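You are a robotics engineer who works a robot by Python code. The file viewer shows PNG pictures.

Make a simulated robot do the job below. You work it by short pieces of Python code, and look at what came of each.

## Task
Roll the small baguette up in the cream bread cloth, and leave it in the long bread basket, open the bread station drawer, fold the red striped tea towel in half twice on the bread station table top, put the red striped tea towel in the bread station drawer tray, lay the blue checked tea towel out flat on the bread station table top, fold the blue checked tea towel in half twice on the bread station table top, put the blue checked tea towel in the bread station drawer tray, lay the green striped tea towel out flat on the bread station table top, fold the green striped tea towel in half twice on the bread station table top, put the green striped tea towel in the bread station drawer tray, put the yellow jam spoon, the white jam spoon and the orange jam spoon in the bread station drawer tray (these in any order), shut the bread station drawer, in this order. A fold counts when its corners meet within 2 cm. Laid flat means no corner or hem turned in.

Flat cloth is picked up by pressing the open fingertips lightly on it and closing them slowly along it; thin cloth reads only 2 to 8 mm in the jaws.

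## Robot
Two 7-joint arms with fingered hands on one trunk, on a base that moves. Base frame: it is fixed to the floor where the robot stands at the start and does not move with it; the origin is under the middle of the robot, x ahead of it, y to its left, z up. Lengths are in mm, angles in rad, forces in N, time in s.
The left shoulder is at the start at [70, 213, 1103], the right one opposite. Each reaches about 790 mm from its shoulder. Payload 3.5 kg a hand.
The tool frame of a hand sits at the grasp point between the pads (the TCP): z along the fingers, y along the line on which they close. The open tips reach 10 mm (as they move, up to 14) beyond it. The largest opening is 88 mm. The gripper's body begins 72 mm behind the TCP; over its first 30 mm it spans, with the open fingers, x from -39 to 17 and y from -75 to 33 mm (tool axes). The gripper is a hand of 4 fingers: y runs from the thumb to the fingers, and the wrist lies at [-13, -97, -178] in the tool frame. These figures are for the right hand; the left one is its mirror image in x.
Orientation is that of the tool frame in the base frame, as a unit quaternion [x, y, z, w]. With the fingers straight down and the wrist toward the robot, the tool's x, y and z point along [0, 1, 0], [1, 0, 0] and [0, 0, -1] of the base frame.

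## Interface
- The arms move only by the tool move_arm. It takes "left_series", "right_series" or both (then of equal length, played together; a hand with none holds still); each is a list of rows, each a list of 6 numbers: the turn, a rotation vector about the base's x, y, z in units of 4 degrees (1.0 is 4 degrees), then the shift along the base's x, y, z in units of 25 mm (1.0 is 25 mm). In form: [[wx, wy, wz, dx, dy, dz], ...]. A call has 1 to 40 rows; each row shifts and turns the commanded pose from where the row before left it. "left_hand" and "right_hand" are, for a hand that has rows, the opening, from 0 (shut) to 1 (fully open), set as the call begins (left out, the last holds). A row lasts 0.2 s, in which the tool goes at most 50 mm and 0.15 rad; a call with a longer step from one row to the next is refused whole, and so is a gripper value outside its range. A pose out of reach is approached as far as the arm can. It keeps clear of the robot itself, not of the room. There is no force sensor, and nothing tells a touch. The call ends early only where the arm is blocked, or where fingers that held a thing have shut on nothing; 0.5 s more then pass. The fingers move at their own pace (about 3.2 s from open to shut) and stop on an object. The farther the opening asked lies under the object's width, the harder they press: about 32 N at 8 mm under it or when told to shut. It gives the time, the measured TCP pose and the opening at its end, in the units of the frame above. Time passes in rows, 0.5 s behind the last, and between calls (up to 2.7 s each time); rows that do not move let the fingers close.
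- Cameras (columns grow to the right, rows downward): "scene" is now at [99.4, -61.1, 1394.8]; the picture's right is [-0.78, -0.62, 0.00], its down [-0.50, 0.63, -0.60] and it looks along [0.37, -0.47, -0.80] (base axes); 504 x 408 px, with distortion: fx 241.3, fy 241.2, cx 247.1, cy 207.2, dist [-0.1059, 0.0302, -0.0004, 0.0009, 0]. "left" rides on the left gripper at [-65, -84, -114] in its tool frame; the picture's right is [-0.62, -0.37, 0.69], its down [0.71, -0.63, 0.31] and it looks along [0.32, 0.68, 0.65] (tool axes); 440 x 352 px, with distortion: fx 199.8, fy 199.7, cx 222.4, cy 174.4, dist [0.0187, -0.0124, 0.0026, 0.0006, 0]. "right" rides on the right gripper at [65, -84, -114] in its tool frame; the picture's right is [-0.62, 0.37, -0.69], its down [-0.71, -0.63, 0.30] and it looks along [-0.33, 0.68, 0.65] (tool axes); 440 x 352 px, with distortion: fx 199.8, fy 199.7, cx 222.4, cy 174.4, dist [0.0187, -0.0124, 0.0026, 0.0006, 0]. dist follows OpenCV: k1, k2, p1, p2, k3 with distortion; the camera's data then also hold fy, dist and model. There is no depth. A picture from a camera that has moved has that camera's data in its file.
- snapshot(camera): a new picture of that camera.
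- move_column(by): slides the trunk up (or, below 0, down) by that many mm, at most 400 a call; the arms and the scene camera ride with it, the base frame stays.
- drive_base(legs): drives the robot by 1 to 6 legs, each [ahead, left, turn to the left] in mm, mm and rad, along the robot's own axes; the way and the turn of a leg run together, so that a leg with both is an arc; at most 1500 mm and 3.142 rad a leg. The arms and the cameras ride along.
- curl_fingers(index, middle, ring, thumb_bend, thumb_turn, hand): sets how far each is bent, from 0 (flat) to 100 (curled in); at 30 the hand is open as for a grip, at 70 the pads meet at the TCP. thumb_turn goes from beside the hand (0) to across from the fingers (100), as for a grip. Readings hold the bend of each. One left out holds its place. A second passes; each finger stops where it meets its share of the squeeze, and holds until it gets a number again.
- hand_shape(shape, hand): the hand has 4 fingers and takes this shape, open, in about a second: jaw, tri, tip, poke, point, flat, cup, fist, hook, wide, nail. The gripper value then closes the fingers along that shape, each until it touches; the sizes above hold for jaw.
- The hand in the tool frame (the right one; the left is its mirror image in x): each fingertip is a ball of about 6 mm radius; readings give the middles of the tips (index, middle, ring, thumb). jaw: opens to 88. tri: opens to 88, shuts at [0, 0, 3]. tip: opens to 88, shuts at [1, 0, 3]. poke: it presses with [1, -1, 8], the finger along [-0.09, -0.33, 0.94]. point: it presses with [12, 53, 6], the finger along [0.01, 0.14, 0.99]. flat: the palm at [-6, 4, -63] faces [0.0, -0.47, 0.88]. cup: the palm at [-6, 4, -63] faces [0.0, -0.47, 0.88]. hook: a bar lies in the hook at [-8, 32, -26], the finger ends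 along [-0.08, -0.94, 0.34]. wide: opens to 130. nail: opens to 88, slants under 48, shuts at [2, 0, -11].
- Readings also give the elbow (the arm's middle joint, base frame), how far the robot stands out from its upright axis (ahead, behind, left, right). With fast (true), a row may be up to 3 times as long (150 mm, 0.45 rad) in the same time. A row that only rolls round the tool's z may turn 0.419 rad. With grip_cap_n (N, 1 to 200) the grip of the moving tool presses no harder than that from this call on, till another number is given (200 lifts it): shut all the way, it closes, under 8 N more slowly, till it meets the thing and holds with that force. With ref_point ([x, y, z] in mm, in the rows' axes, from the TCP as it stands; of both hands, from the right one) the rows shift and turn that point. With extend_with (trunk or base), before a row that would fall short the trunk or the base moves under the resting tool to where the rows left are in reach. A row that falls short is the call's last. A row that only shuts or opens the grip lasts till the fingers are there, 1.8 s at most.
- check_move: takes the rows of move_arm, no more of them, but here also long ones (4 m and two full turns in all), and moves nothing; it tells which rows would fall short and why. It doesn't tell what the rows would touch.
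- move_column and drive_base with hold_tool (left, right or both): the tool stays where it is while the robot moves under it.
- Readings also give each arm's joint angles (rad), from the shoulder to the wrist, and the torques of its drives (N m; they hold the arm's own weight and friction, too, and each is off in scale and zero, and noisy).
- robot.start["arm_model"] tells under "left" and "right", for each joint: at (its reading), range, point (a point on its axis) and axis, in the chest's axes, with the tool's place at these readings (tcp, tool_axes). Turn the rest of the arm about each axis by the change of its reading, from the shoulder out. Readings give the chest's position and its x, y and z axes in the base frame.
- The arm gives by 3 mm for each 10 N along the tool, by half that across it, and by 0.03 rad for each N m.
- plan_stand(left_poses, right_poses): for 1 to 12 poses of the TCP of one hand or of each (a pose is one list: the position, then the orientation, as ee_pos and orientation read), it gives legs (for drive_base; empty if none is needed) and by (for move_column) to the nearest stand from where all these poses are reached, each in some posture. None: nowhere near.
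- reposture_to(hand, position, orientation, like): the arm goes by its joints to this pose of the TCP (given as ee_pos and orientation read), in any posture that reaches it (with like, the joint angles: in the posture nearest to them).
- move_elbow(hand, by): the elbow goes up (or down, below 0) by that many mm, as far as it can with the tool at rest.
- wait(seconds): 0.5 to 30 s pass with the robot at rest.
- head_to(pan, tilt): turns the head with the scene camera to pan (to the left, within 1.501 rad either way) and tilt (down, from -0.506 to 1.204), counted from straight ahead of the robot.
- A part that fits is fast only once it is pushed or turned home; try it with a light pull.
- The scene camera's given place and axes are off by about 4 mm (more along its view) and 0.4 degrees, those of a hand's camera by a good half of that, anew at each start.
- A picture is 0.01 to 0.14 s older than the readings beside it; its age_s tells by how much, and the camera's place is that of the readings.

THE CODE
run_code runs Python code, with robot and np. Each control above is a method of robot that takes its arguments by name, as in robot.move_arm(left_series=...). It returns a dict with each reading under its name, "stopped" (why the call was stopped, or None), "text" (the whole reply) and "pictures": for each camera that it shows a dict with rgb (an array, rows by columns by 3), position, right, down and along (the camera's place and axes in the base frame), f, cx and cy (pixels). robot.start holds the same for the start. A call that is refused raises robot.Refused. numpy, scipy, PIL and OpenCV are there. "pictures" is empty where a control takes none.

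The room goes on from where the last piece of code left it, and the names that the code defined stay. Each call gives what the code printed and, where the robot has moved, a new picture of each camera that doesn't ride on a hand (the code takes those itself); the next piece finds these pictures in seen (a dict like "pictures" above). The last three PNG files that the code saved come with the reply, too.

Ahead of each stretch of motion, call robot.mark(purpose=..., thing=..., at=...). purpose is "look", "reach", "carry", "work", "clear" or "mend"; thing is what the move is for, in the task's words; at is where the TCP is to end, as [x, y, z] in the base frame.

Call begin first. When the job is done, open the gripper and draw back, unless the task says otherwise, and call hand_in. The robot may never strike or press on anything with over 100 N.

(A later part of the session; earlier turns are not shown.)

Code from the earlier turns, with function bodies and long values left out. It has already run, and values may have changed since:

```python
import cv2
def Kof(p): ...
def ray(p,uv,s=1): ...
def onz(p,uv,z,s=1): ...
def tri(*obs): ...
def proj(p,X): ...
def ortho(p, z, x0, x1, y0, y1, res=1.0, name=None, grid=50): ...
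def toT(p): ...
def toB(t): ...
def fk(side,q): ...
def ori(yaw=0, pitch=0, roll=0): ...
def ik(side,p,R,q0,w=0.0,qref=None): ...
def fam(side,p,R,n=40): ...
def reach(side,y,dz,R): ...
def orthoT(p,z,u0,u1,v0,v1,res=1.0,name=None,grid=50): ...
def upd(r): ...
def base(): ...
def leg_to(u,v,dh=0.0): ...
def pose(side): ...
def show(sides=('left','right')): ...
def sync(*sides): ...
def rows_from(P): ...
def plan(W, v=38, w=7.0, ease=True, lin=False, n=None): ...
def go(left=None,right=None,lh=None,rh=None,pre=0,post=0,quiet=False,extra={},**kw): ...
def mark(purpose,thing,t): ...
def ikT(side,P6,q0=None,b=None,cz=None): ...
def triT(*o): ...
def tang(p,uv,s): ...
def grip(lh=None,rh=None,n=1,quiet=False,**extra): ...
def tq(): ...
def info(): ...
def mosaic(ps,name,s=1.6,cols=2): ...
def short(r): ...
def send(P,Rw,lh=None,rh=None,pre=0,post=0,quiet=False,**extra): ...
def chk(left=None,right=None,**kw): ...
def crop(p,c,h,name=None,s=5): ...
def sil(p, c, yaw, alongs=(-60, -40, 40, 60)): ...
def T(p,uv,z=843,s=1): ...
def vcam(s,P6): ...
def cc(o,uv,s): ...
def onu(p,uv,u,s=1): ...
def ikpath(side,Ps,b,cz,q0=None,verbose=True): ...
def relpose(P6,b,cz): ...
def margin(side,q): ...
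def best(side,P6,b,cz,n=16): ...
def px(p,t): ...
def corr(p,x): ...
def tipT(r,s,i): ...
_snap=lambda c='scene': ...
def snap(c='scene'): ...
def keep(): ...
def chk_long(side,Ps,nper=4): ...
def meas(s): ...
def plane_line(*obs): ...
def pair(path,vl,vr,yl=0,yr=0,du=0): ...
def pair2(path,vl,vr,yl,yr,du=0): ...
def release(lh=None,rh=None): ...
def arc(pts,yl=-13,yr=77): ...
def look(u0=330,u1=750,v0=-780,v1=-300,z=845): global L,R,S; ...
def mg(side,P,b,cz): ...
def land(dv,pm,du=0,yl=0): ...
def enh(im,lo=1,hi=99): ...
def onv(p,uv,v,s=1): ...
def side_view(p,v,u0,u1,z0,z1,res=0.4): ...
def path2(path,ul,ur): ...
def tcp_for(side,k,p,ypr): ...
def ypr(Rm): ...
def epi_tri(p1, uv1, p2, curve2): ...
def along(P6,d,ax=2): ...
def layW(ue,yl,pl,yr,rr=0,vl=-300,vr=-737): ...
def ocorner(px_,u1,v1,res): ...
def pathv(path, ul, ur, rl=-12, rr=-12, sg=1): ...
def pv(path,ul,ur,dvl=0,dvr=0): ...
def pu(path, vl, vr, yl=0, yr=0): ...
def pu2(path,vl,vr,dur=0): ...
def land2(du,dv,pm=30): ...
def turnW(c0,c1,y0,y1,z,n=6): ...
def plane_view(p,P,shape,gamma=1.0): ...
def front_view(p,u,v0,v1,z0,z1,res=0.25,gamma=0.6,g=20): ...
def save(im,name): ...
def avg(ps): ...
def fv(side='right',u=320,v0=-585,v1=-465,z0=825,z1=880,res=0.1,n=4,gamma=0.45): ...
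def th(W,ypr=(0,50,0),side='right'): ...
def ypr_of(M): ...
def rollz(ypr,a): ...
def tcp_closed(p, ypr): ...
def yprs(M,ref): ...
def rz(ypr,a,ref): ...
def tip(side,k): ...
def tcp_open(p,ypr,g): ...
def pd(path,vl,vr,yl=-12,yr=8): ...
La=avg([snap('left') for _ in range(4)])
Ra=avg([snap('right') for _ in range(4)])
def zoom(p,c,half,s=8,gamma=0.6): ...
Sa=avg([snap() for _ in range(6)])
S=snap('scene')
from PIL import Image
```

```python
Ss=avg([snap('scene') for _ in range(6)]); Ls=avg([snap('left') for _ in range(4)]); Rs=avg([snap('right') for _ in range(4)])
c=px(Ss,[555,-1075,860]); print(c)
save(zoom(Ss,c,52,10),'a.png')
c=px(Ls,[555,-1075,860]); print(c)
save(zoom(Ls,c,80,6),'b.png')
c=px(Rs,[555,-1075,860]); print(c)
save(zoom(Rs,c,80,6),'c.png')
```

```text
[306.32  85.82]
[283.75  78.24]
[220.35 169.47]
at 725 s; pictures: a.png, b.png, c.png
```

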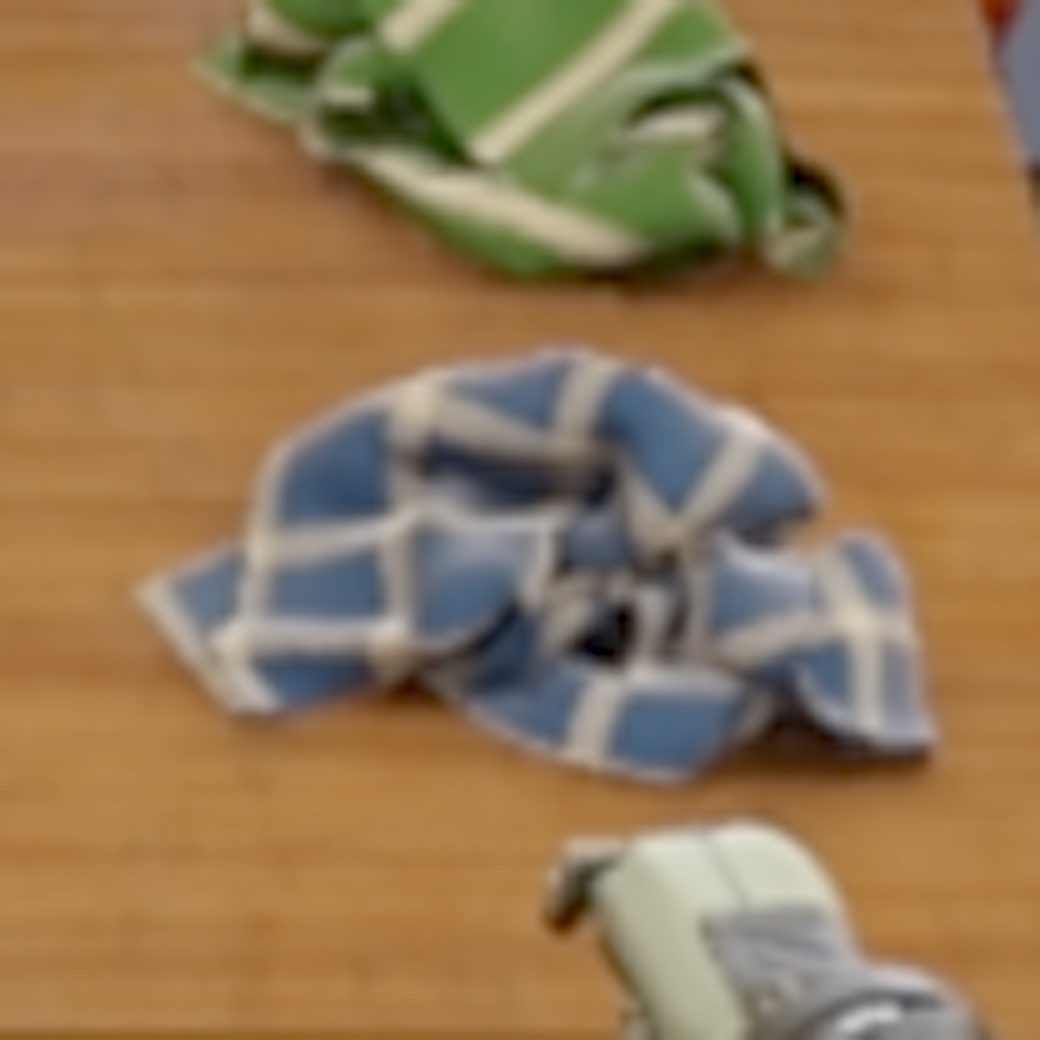

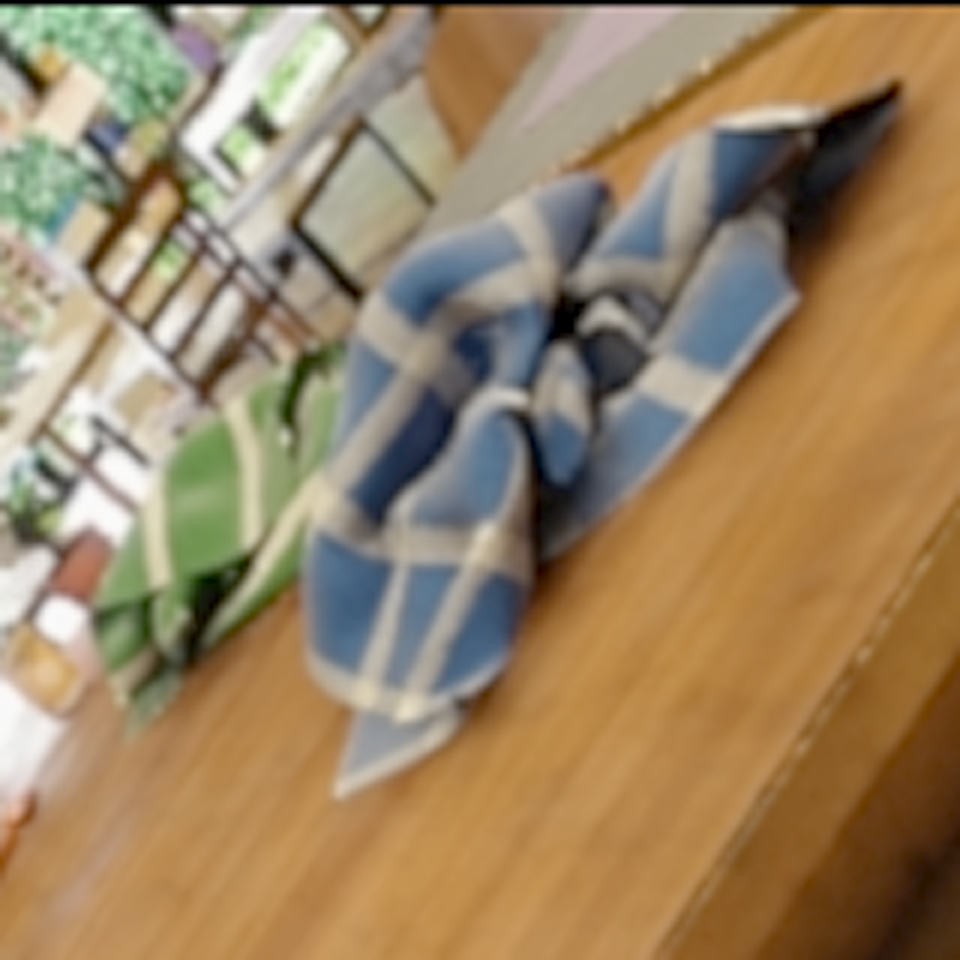

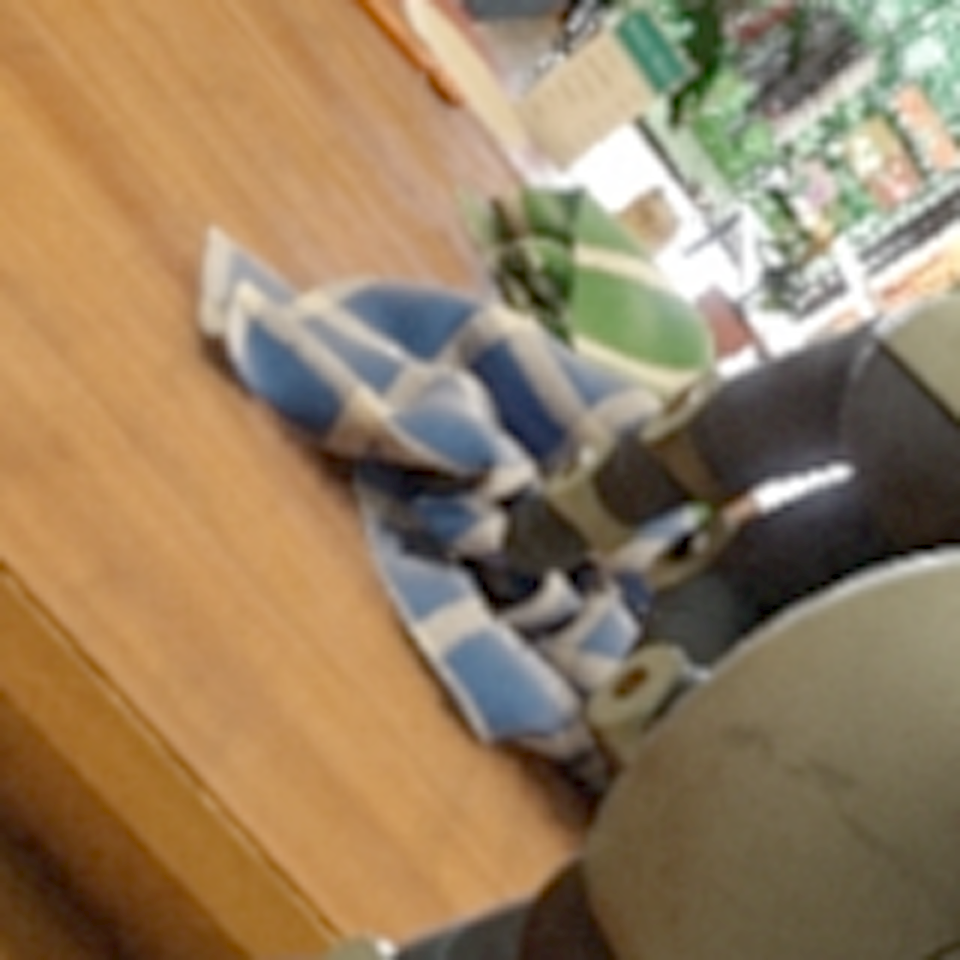

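```python
mark('reach','blue checked tea towel',[455,-895,960])
leg=leg_to(-50,-965); print(leg)
r=upd(robot.drive_base(legs=[leg])); sync(); show()
Ss=avg([snap('scene') for _ in range(6)]); Ls=avg([snap('left') for _ in range(4)]); Rs=avg([snap('right') for _ in range(4)])
c=px(Ss,[555,-1075,860]); print(c)
save(zoom(Ss,c,65,8),'a.png')
save(zoom(Ls,(220,176),176,3),'b.png')
save(zoom(Rs,(220,176),176,3),'c.png')
```

```text
[205.55899489540565, -106.35232253638198, -0.004999999999999977]
t 727.8 stopped None base [ -55.38 -966.97   -0.  ] chest z 1222.7
  left [ 455.9 -898.3  960.1] ypr [-20.1  19.9  -0.2] gap 69.3 bend [39.0, 93.0, 95.0, 38.0, 99.0] elbow [ 194. -581. 1057.] q [ 0.74  0.7   2.23  2.12  0.7   1.04 -1.56]
  right [  454.4 -1147.    959.7] ypr [ 7.8 20.  -0.1] gap 68.0 bend [40.0, 93.0, 95.0, 38.0, 100.0] elbow [  192. -1418.  1222.] q [ 1.64  1.03  1.1   2.22  0.35  0.95 -1.1 ]
[279.59 131.26]
at 728 s; pictures: scene, a.png, b.png, c.png
```

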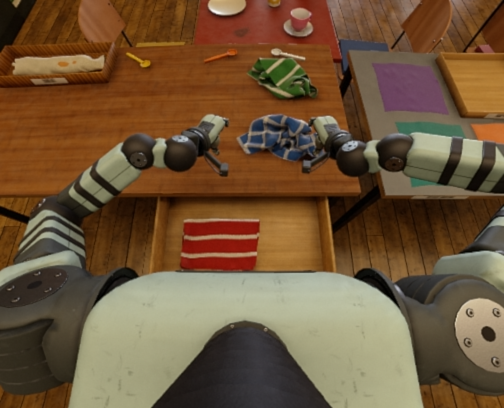

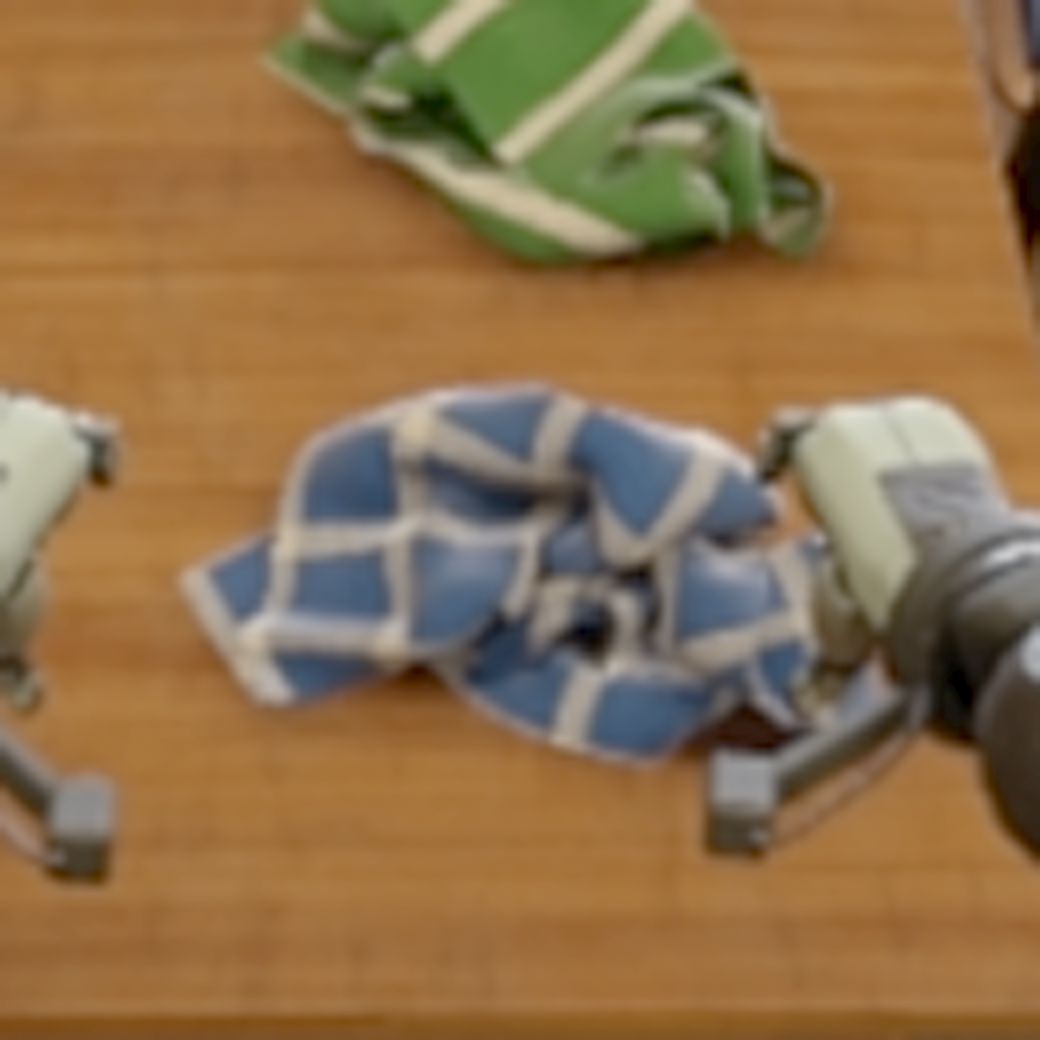

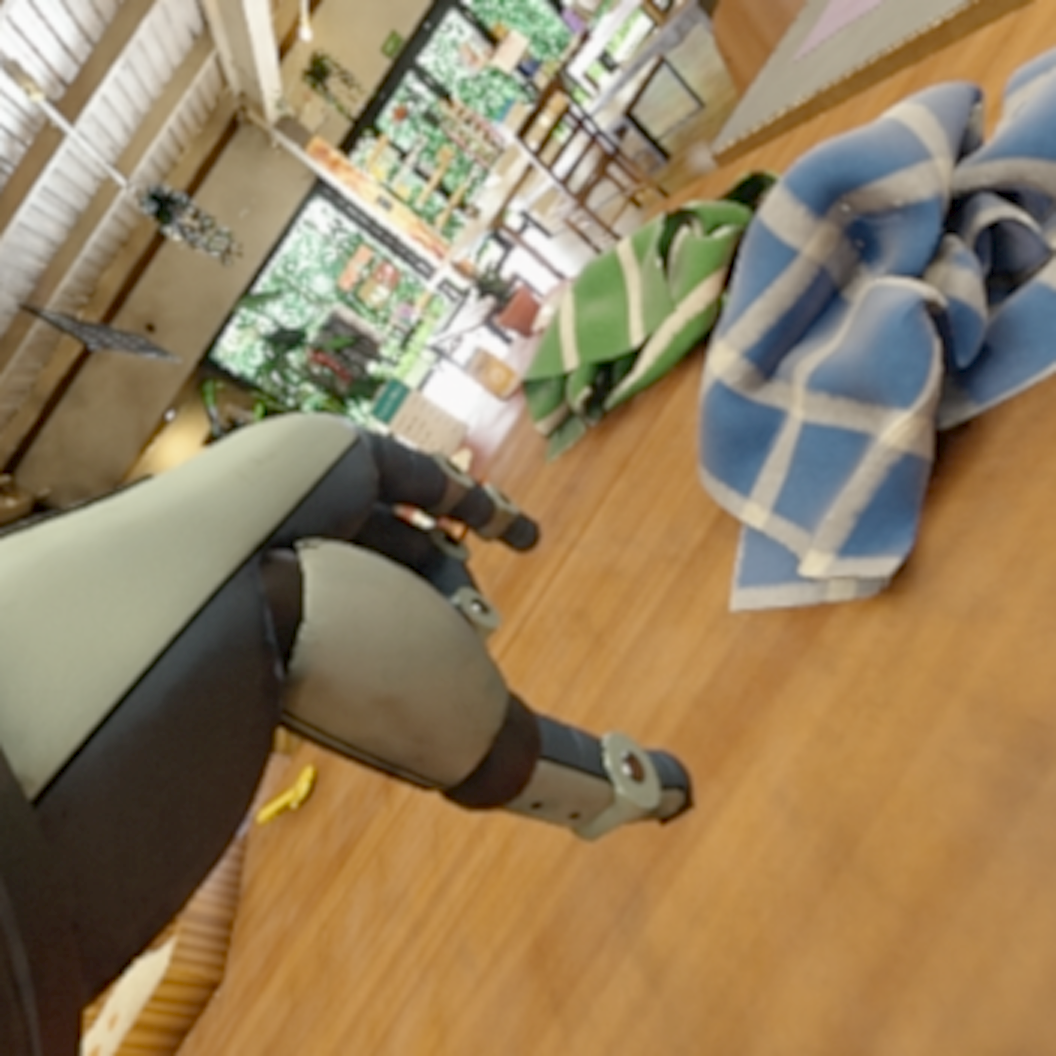

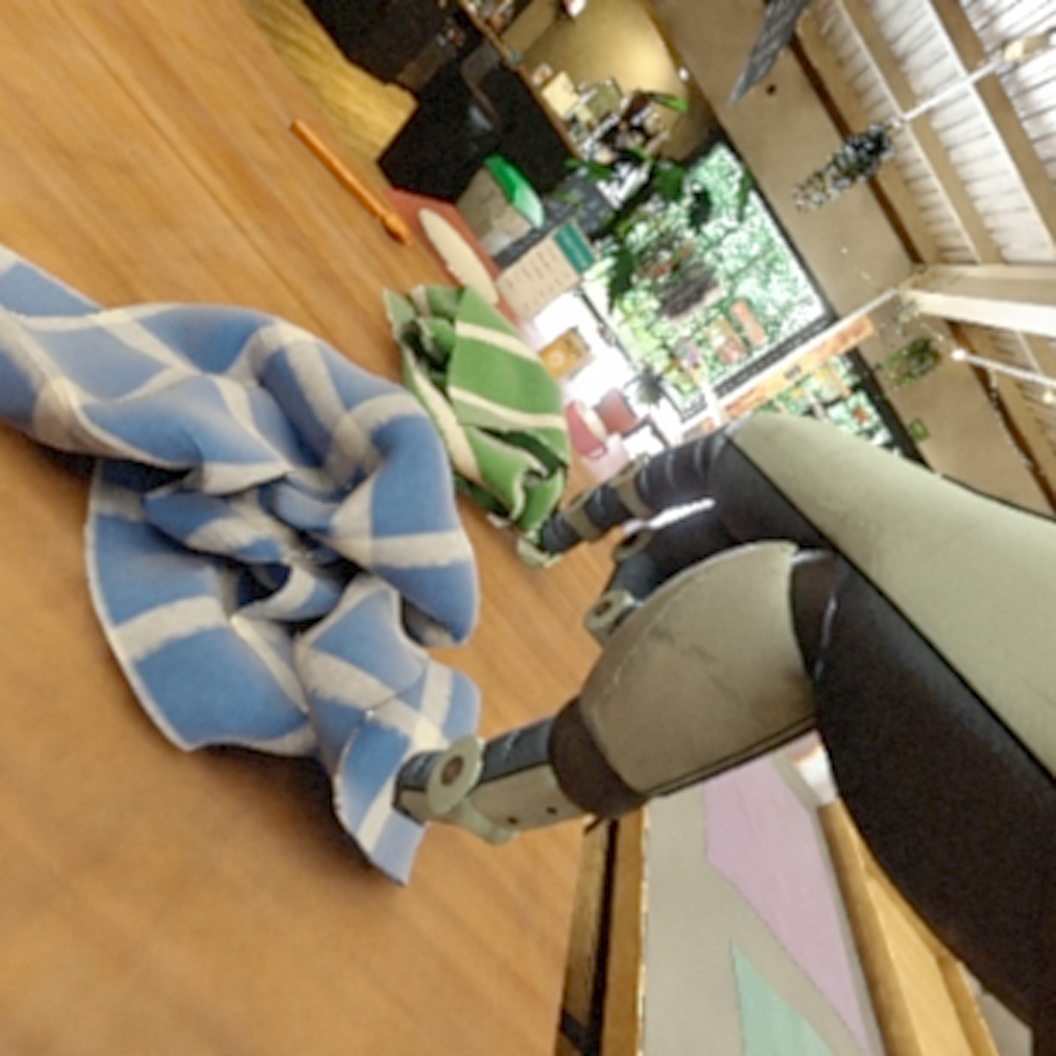

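```python
Ls=avg([snap('left') for _ in range(8)]); Rs=avg([snap('right') for _ in range(8)])
save(zoom(Ls,(318,160),55,10),'a.png')
save(zoom(Rs,(140,235),70,8),'b.png')
save(zoom(Rs,(60,130),60,9),'c.png')
```

```text
at 728 s; pictures: a.png, b.png, c.png
```

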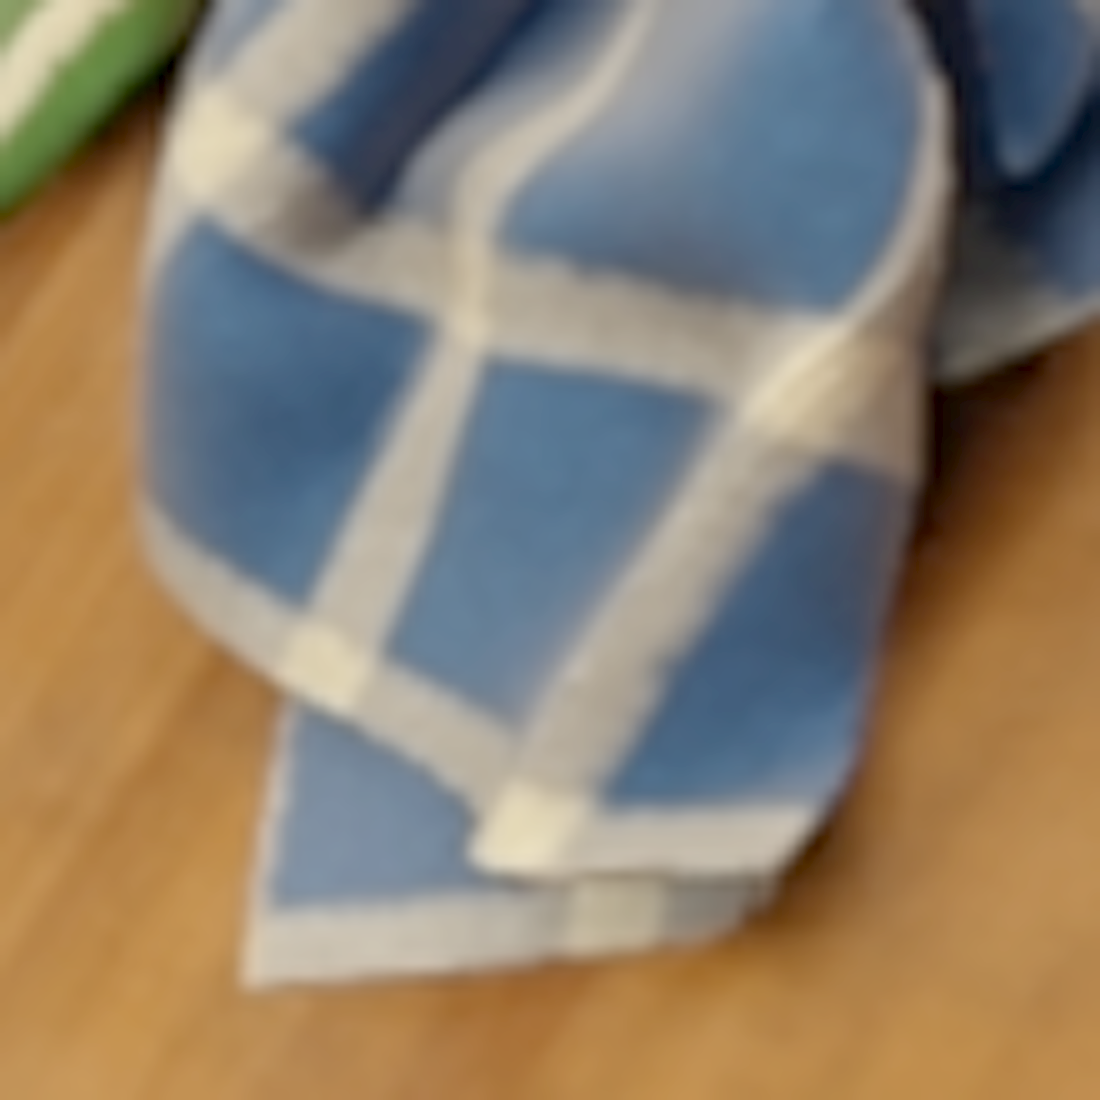

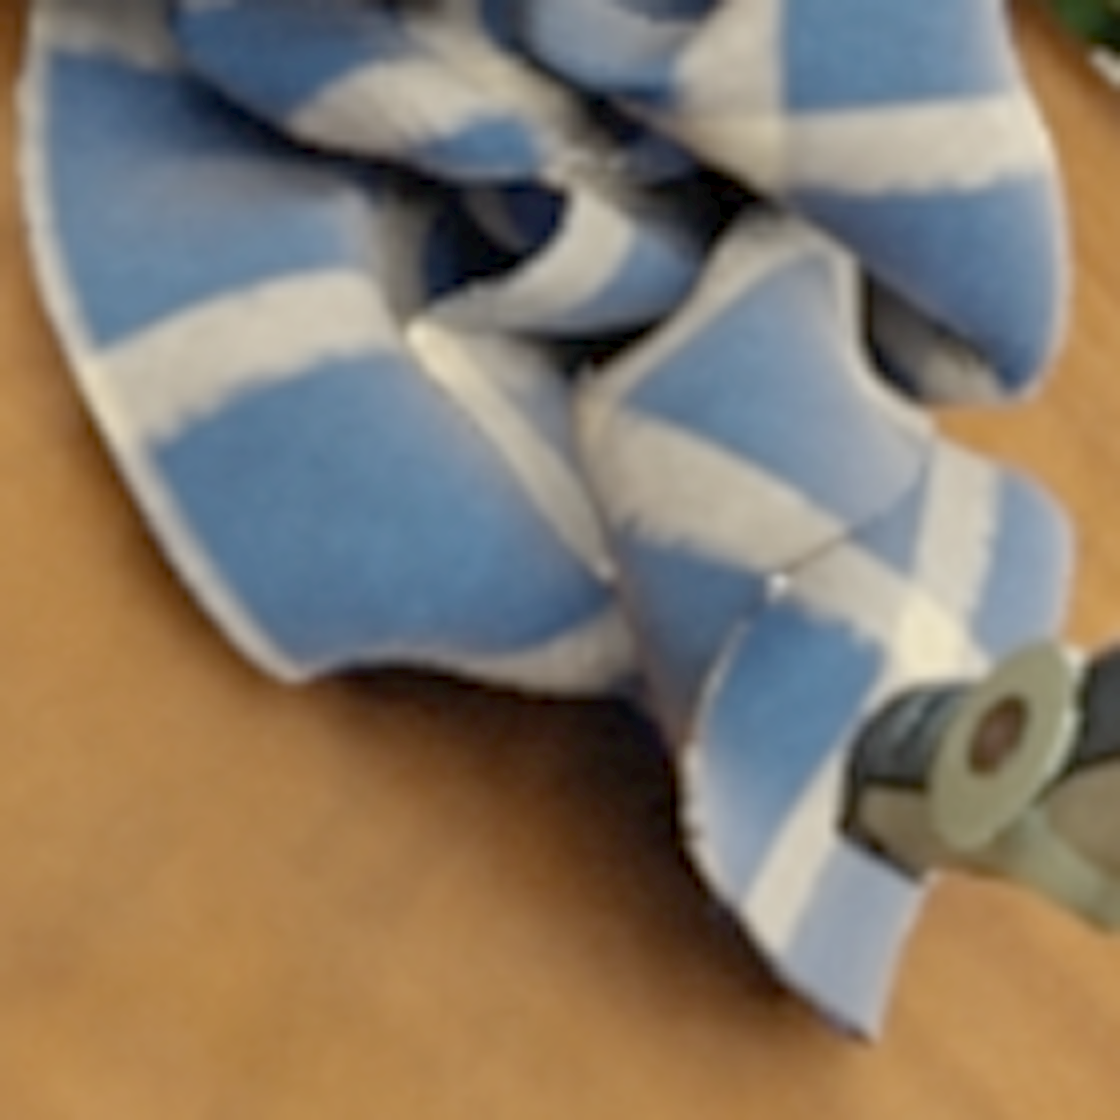

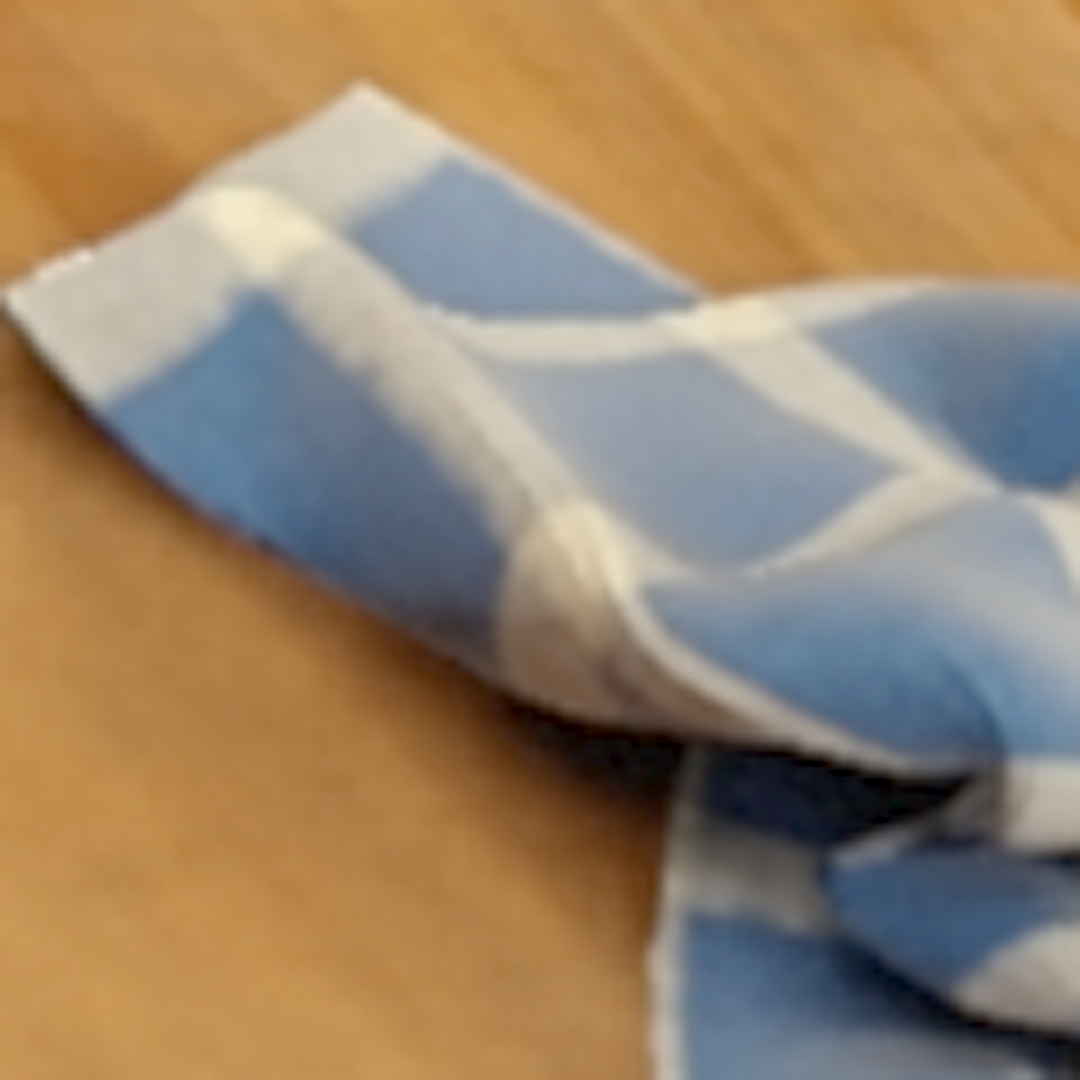

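```python
o=orthoT(Ls,844,450,590,-1010,-910,0.12,'a.png',10)
o=orthoT(Rs,848,430,560,-1240,-1010,0.2,'b.png',10)
def zp(c,half,s,p): return (c[0]-half+p[0]/s, c[1]-half+p[1]/s)
for nm,p in dict(A=(243,985),s0=(268,982),c1a=(570,955),c1b=(665,948),w1=(262,905),w2=(560,885)).items():
    print(nm,T(Ls,zp((318,160),55,10,p),844))
```

```text
A [ 540.6 -932.1  844. ]
s0 [ 536.9 -934.1  844. ]
c1a [ 497.9 -954.1  844. ]
c1b [ 487.6 -959.1  844. ]
w1 [ 546.  -943.2  844. ]
w2 [ 504.7 -961.5  844. ]
at 728 s; pictures: a.png, b.png
```

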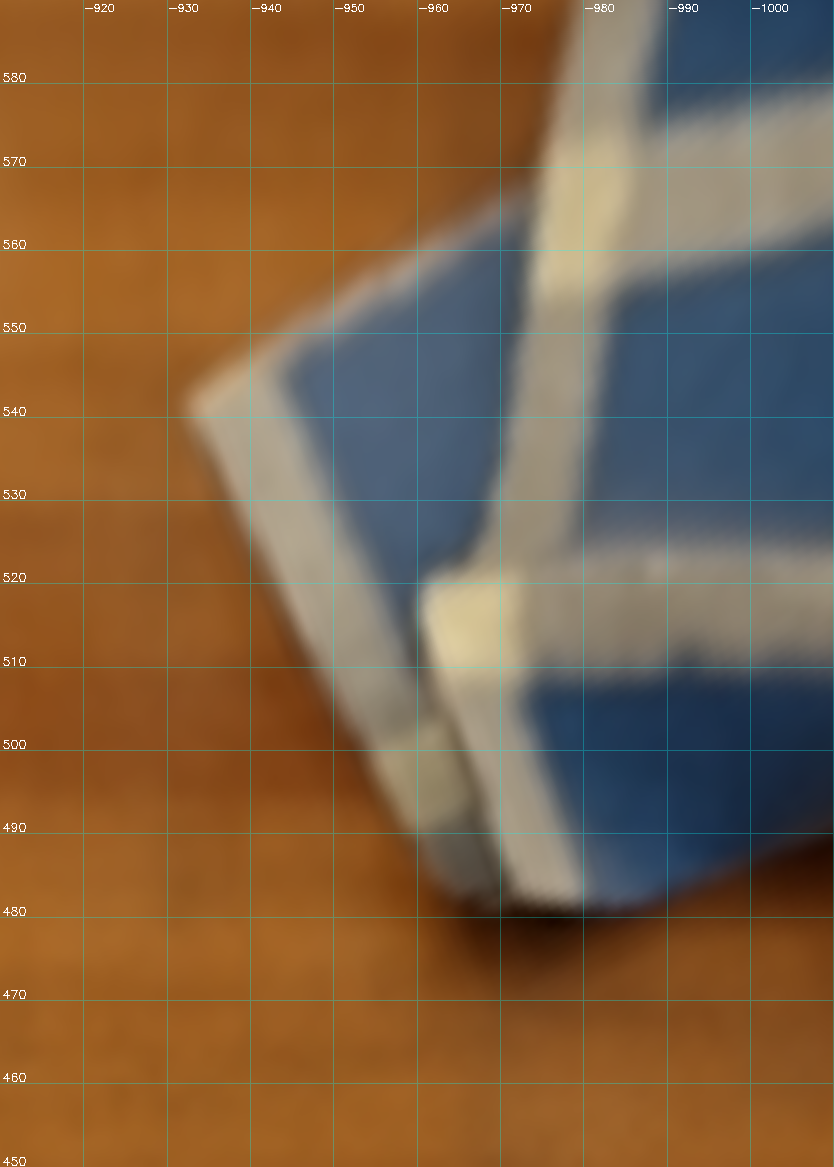

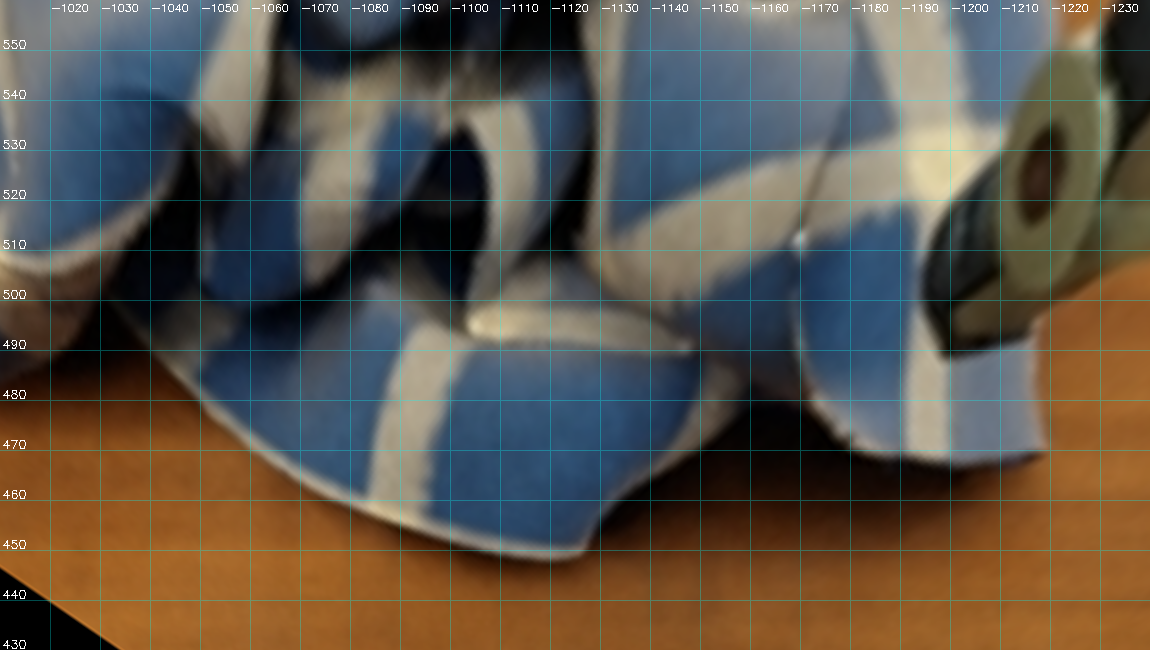

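```python
Lp=dict(A=(243,985),c2=(530,830),c3=(330,665),d3=(465,310),d2=(795,400))
Rp=dict(A=(362,80),c2=(262,232),c3=(735,320),d3=(945,485),d2=(580,545))
P3={}
for k in Lp:
    r=triT((Ls,zp((318,160),55,10,Lp[k]),1),(Rs,zp((60,130),60,9,Rp[k]),1))
    P3[k]=np.array(r[0] if isinstance(r,tuple) else r); print(k,r)
for a,b in [('c2','c3'),('c3','d3'),('c2','d2'),('d2','d3')]: print(a,b,np.linalg.norm(P3[a]-P3[b]).round(1))
```

```text
A (array([ 543.4, -932.3,  839.9]), [1.2, 1.2])
c2 (array([ 502.4, -964.1,  853.3]), [1.3, 1.3])
c3 (array([ 555. , -978. ,  848.9]), [0.4, 0.4])
d3 (array([  534.8, -1020.1,   875.9]), [2.3, 2.3])
d2 (array([  489.1, -1015.5,   869.6]), [0.7, 0.7])
c2 c3 54.6
c3 d3 53.9
c2 d2 55.5
d2 d3 46.4
at 728 s; pictures: none, as the robot has not moved
```

```python
OB=(5,44,0)
P=tcp_open([432,-1190,855],OB,0.5); print(np.round(P,1))
mid=[440,-1172,915,6,34,0]
ok=chk(right=[mid,P])
print(best('right',P,[*base()[:2],0],1223))
if ok:
    mark('reach','blue checked tea towel',P)
    go(right=[mid,P],rh=0.5,post=1)
    Rs=avg([snap('right') for _ in range(6)])
    save(zoom(Rs,(220,176),176,3),'a.png')
    save(front_view(Rs,467,-1240,-1130,835,900,res=0.1,gamma=0.45,g=10),'b.png')
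    print(tip('right',3),tip('right',0))
```

```text
[  450.3 -1188.4   876.2     5.     44.      0. ]
5 rows: every row is in reach
(np.float64(0.43), array([ 0.53,  0.96,  1.58,  1.89, -1.04,  0.47, -2.35]), array([ 165., -437., -165.]))
t 730.2 stopped None base [ -55.38 -966.97   -0.  ] chest z 1222.9
  right [  451.  -1188.9   876.3] ypr [ 5.1 43.7  0.2] gap 43.7 bend [49.0, 93.0, 95.0, 50.0, 100.0] elbow [  171. -1398.  1095.] q [ 0.96  0.91  0.96  1.87 -1.29  0.61 -2.22]
   err right [ 0.7 -0.5  0.1  0.1 -0.3  0.2]
[  432.8  -1190.64   853.87] [  473.17 -1187.12   893.4 ]
at 730 s; pictures: scene, a.png, b.png
```

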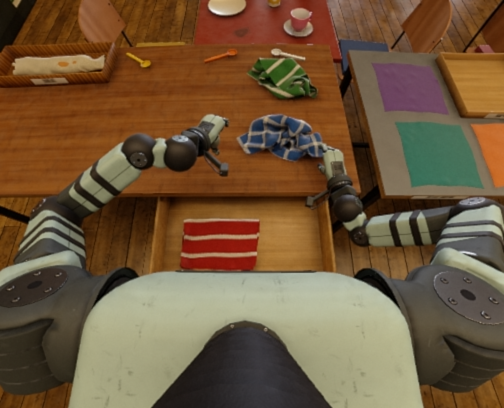

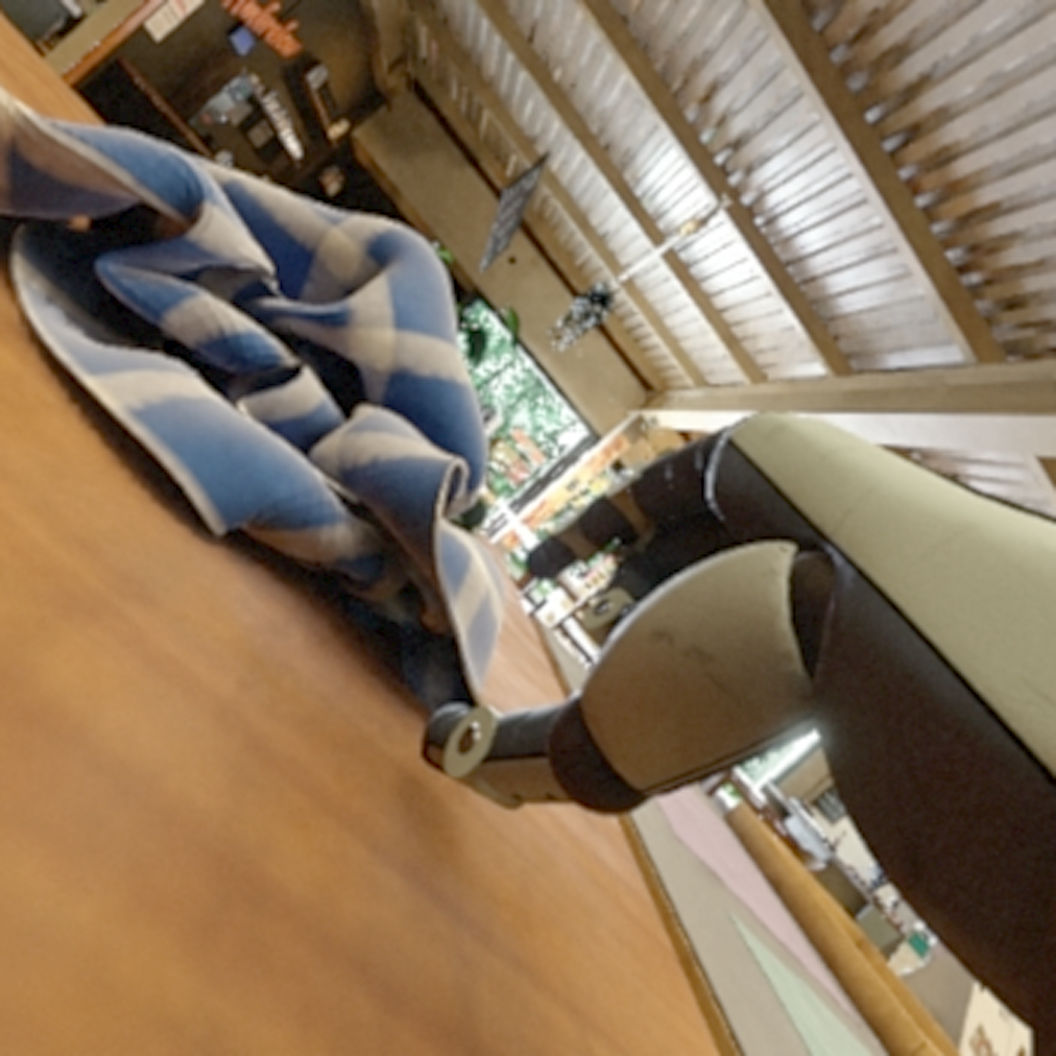

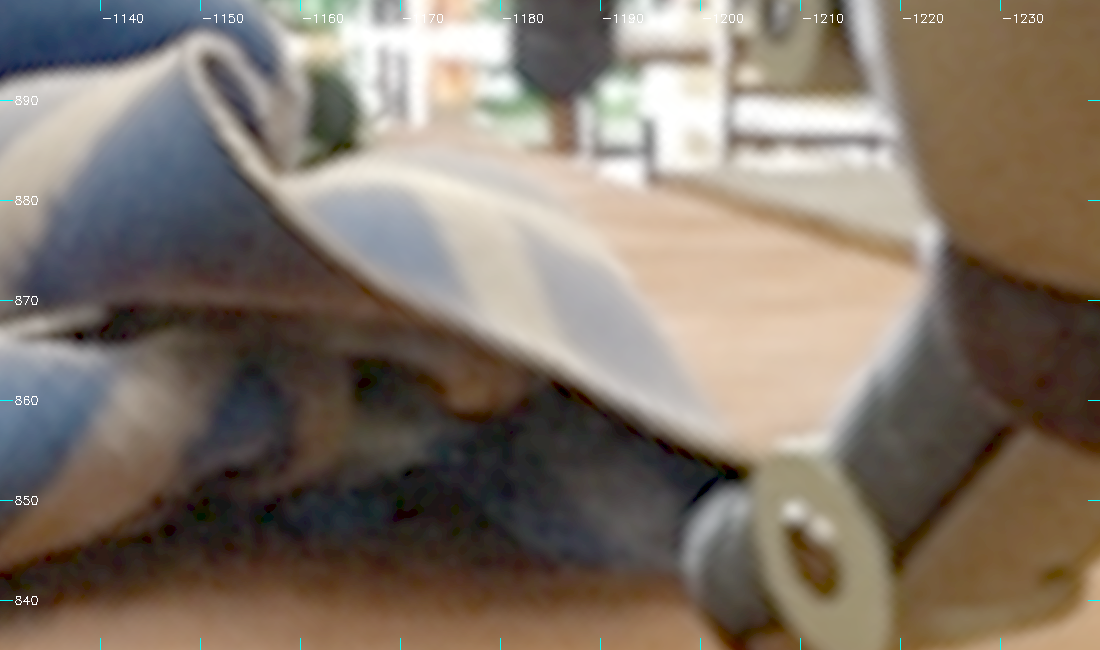

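```python
c1=np.array([454.4,-1147,959.7])+ori(7.8,20,-0.1)@np.array([65,-84,-114]); c2=toT(np.array(Rs['position'])); print(c1,c2)
def x2(a0,a1,b0,b1):
    a0,a1,b0,b1=map(lambda x:np.array(x,float),(a0,a1,b0,b1)); d1=a1-a0; d2=b1-b0
    t=np.linalg.lstsq(np.c_[d1,-d2],b0-a0,rcond=None)[0]; p=a0+t[0]*d1; q=b0+t[1]*d2
    return ((p+q)/2).round(1),np.linalg.norm(p-q).round(1)
print('stripe R side',x2(c1,[467,-1199.5,848],c2,[467,-1186.5,861.5]))
print('stripe L side',x2(c1,[468.5,-1191,848],c2,[467,-1178,866]))
print('top',x2(c1,[512,-1170,848],c2,[467,-1150,896.5]))
# hem as intersection of the two ruled surfaces
e1=np.array([[469,-1218],[467.5,-1208],[467,-1199.5],[468.5,-1191],[470,-1182],[475,-1176],[482,-1171],[497,-1168]])
e2=np.array([[-1225,842],[-1205,852],[-1196,856],[-1186.5,861.5],[-1178,866],[-1167,872],[-1158,881],[-1152,888],[-1149,894]])
ss=np.linspace(0,len(e2)-1,400); E2=np.c_[np.interp(ss,range(len(e2)),e2[:,0]),np.interp(ss,range(len(e2)),e2[:,1])]
for a in e1:
    res=[x2(c1,[a[0],a[1],848],c2,[467,b[0],b[1]]) for b in E2]
    k=int(np.argmin([r[1] for r in res])); print(a,res[k],E2[k].round(1))
Ss=avg([snap('scene') for _ in range(4)]); Ls=avg([snap('left') for _ in range(4)])
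save(zoom(Rs,(150,200),60,9,0.45),'a.png')
```

```text
[  328.76 -1098.4   1037.99] [  306.61 -1137.09   900.2 ]
stripe R side (array([  453.9, -1186. ,   865.7]), np.float64(7.3))
stripe L side (array([  452.1, -1177. ,   870.1]), np.float64(5.9))
top (array([  464.7, -1150.7,   896.8]), np.float64(1.8))
[  469. -1218.] (array([  472.2, -1220.8,   843.6]), np.float64(0.1)) [-1218.2   845.4]
[  467.5 -1208. ] (array([  464.8, -1205.9,   851.7]), np.float64(0.1)) [-1207.   851.]
[  467.  -1199.5] (array([  460.1, -1194.5,   857.5]), np.float64(0.0)) [-1197.    855.5]
[  468.5 -1191. ] (array([  456.7, -1183.2,   864. ]), np.float64(0.1)) [-1186.4   861.5]
[  470. -1182.] (array([  453.5, -1172.3,   870.1]), np.float64(0.0)) [-1175.5   867.4]
[  475. -1176.] (array([  455.2, -1165.5,   873.7]), np.float64(0.0)) [-1167.7   871.6]
[  482. -1171.] (array([  456. , -1158.6,   880.3]), np.float64(0.0)) [-1160.2   878.8]
[  497. -1168.] (array([  464.2, -1154.5,   885. ]), np.float64(0.0)) [-1154.8   884.8]
at 730 s; pictures: a.png
```

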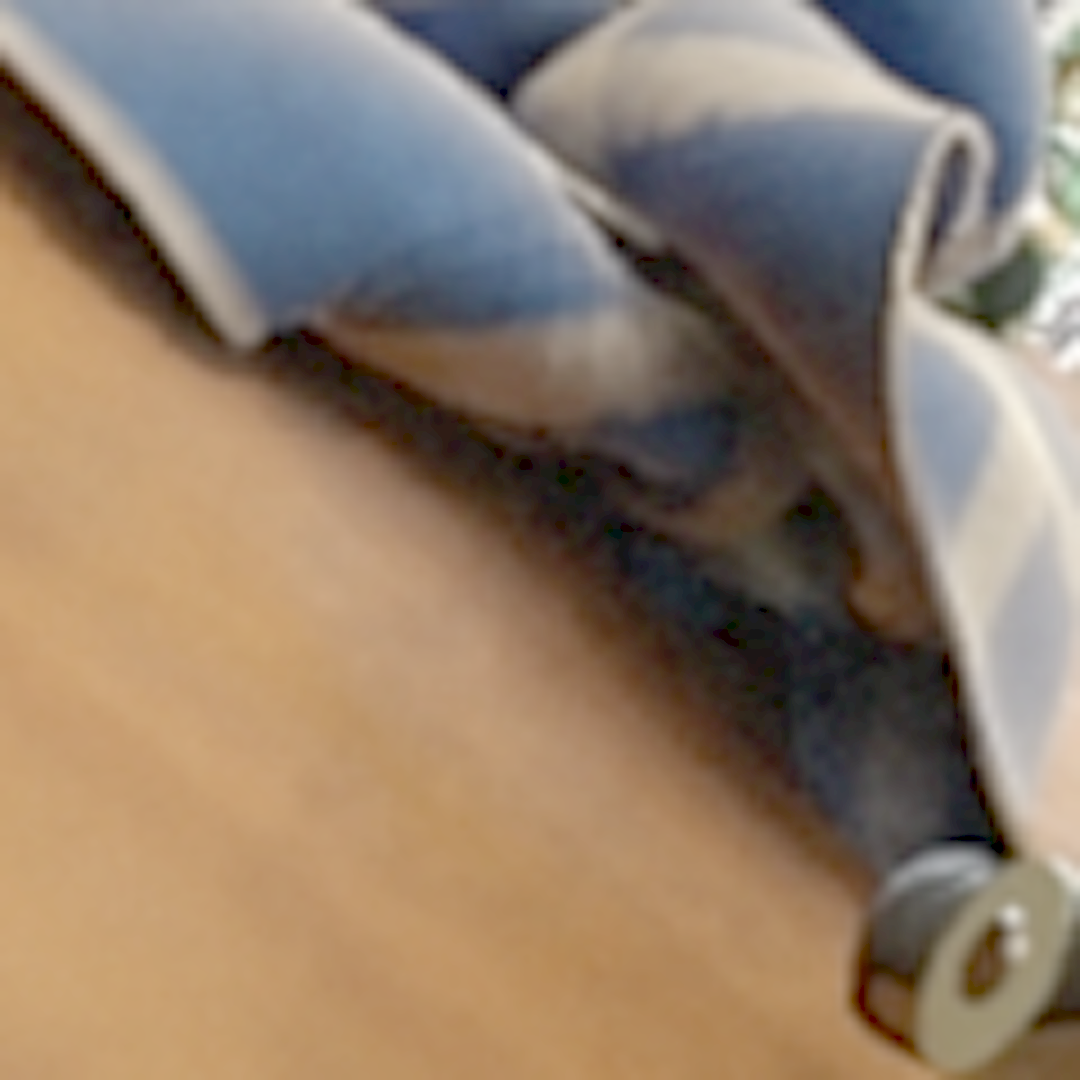

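```python
W=th([[448,-1189,850.5],[466,-1189,850.3]],OB)
go(right=W,v=70,post=1)
Rs=avg([snap('right') for _ in range(6)])
save(zoom(Rs,(160,215),60,9,0.45),'a.png')
save(front_view(Rs,462,-1240,-1130,835,900,res=0.1,gamma=0.45,g=10),'b.png')
print(tip('right',3),tip('right',0))
```

```text
t 731.1 stopped None base [ -55.28 -966.95   -0.  ] chest z 1223.2
  right [  484.1 -1188.    873.5] ypr [ 5.1 43.7  0.2] gap 43.9 bend [49.0, 93.0, 95.0, 50.0, 100.0] elbow [  185. -1390.  1100.] q [ 1.02  0.87  0.98  1.76 -1.17  0.63 -2.08]
   err right [ 0.1 -0.7  0.7  0.1 -0.3  0.2]
[  465.94 -1189.72   851.07] [  506.3 -1186.2   890.6]
at 731 s; pictures: scene, a.png, b.png
```

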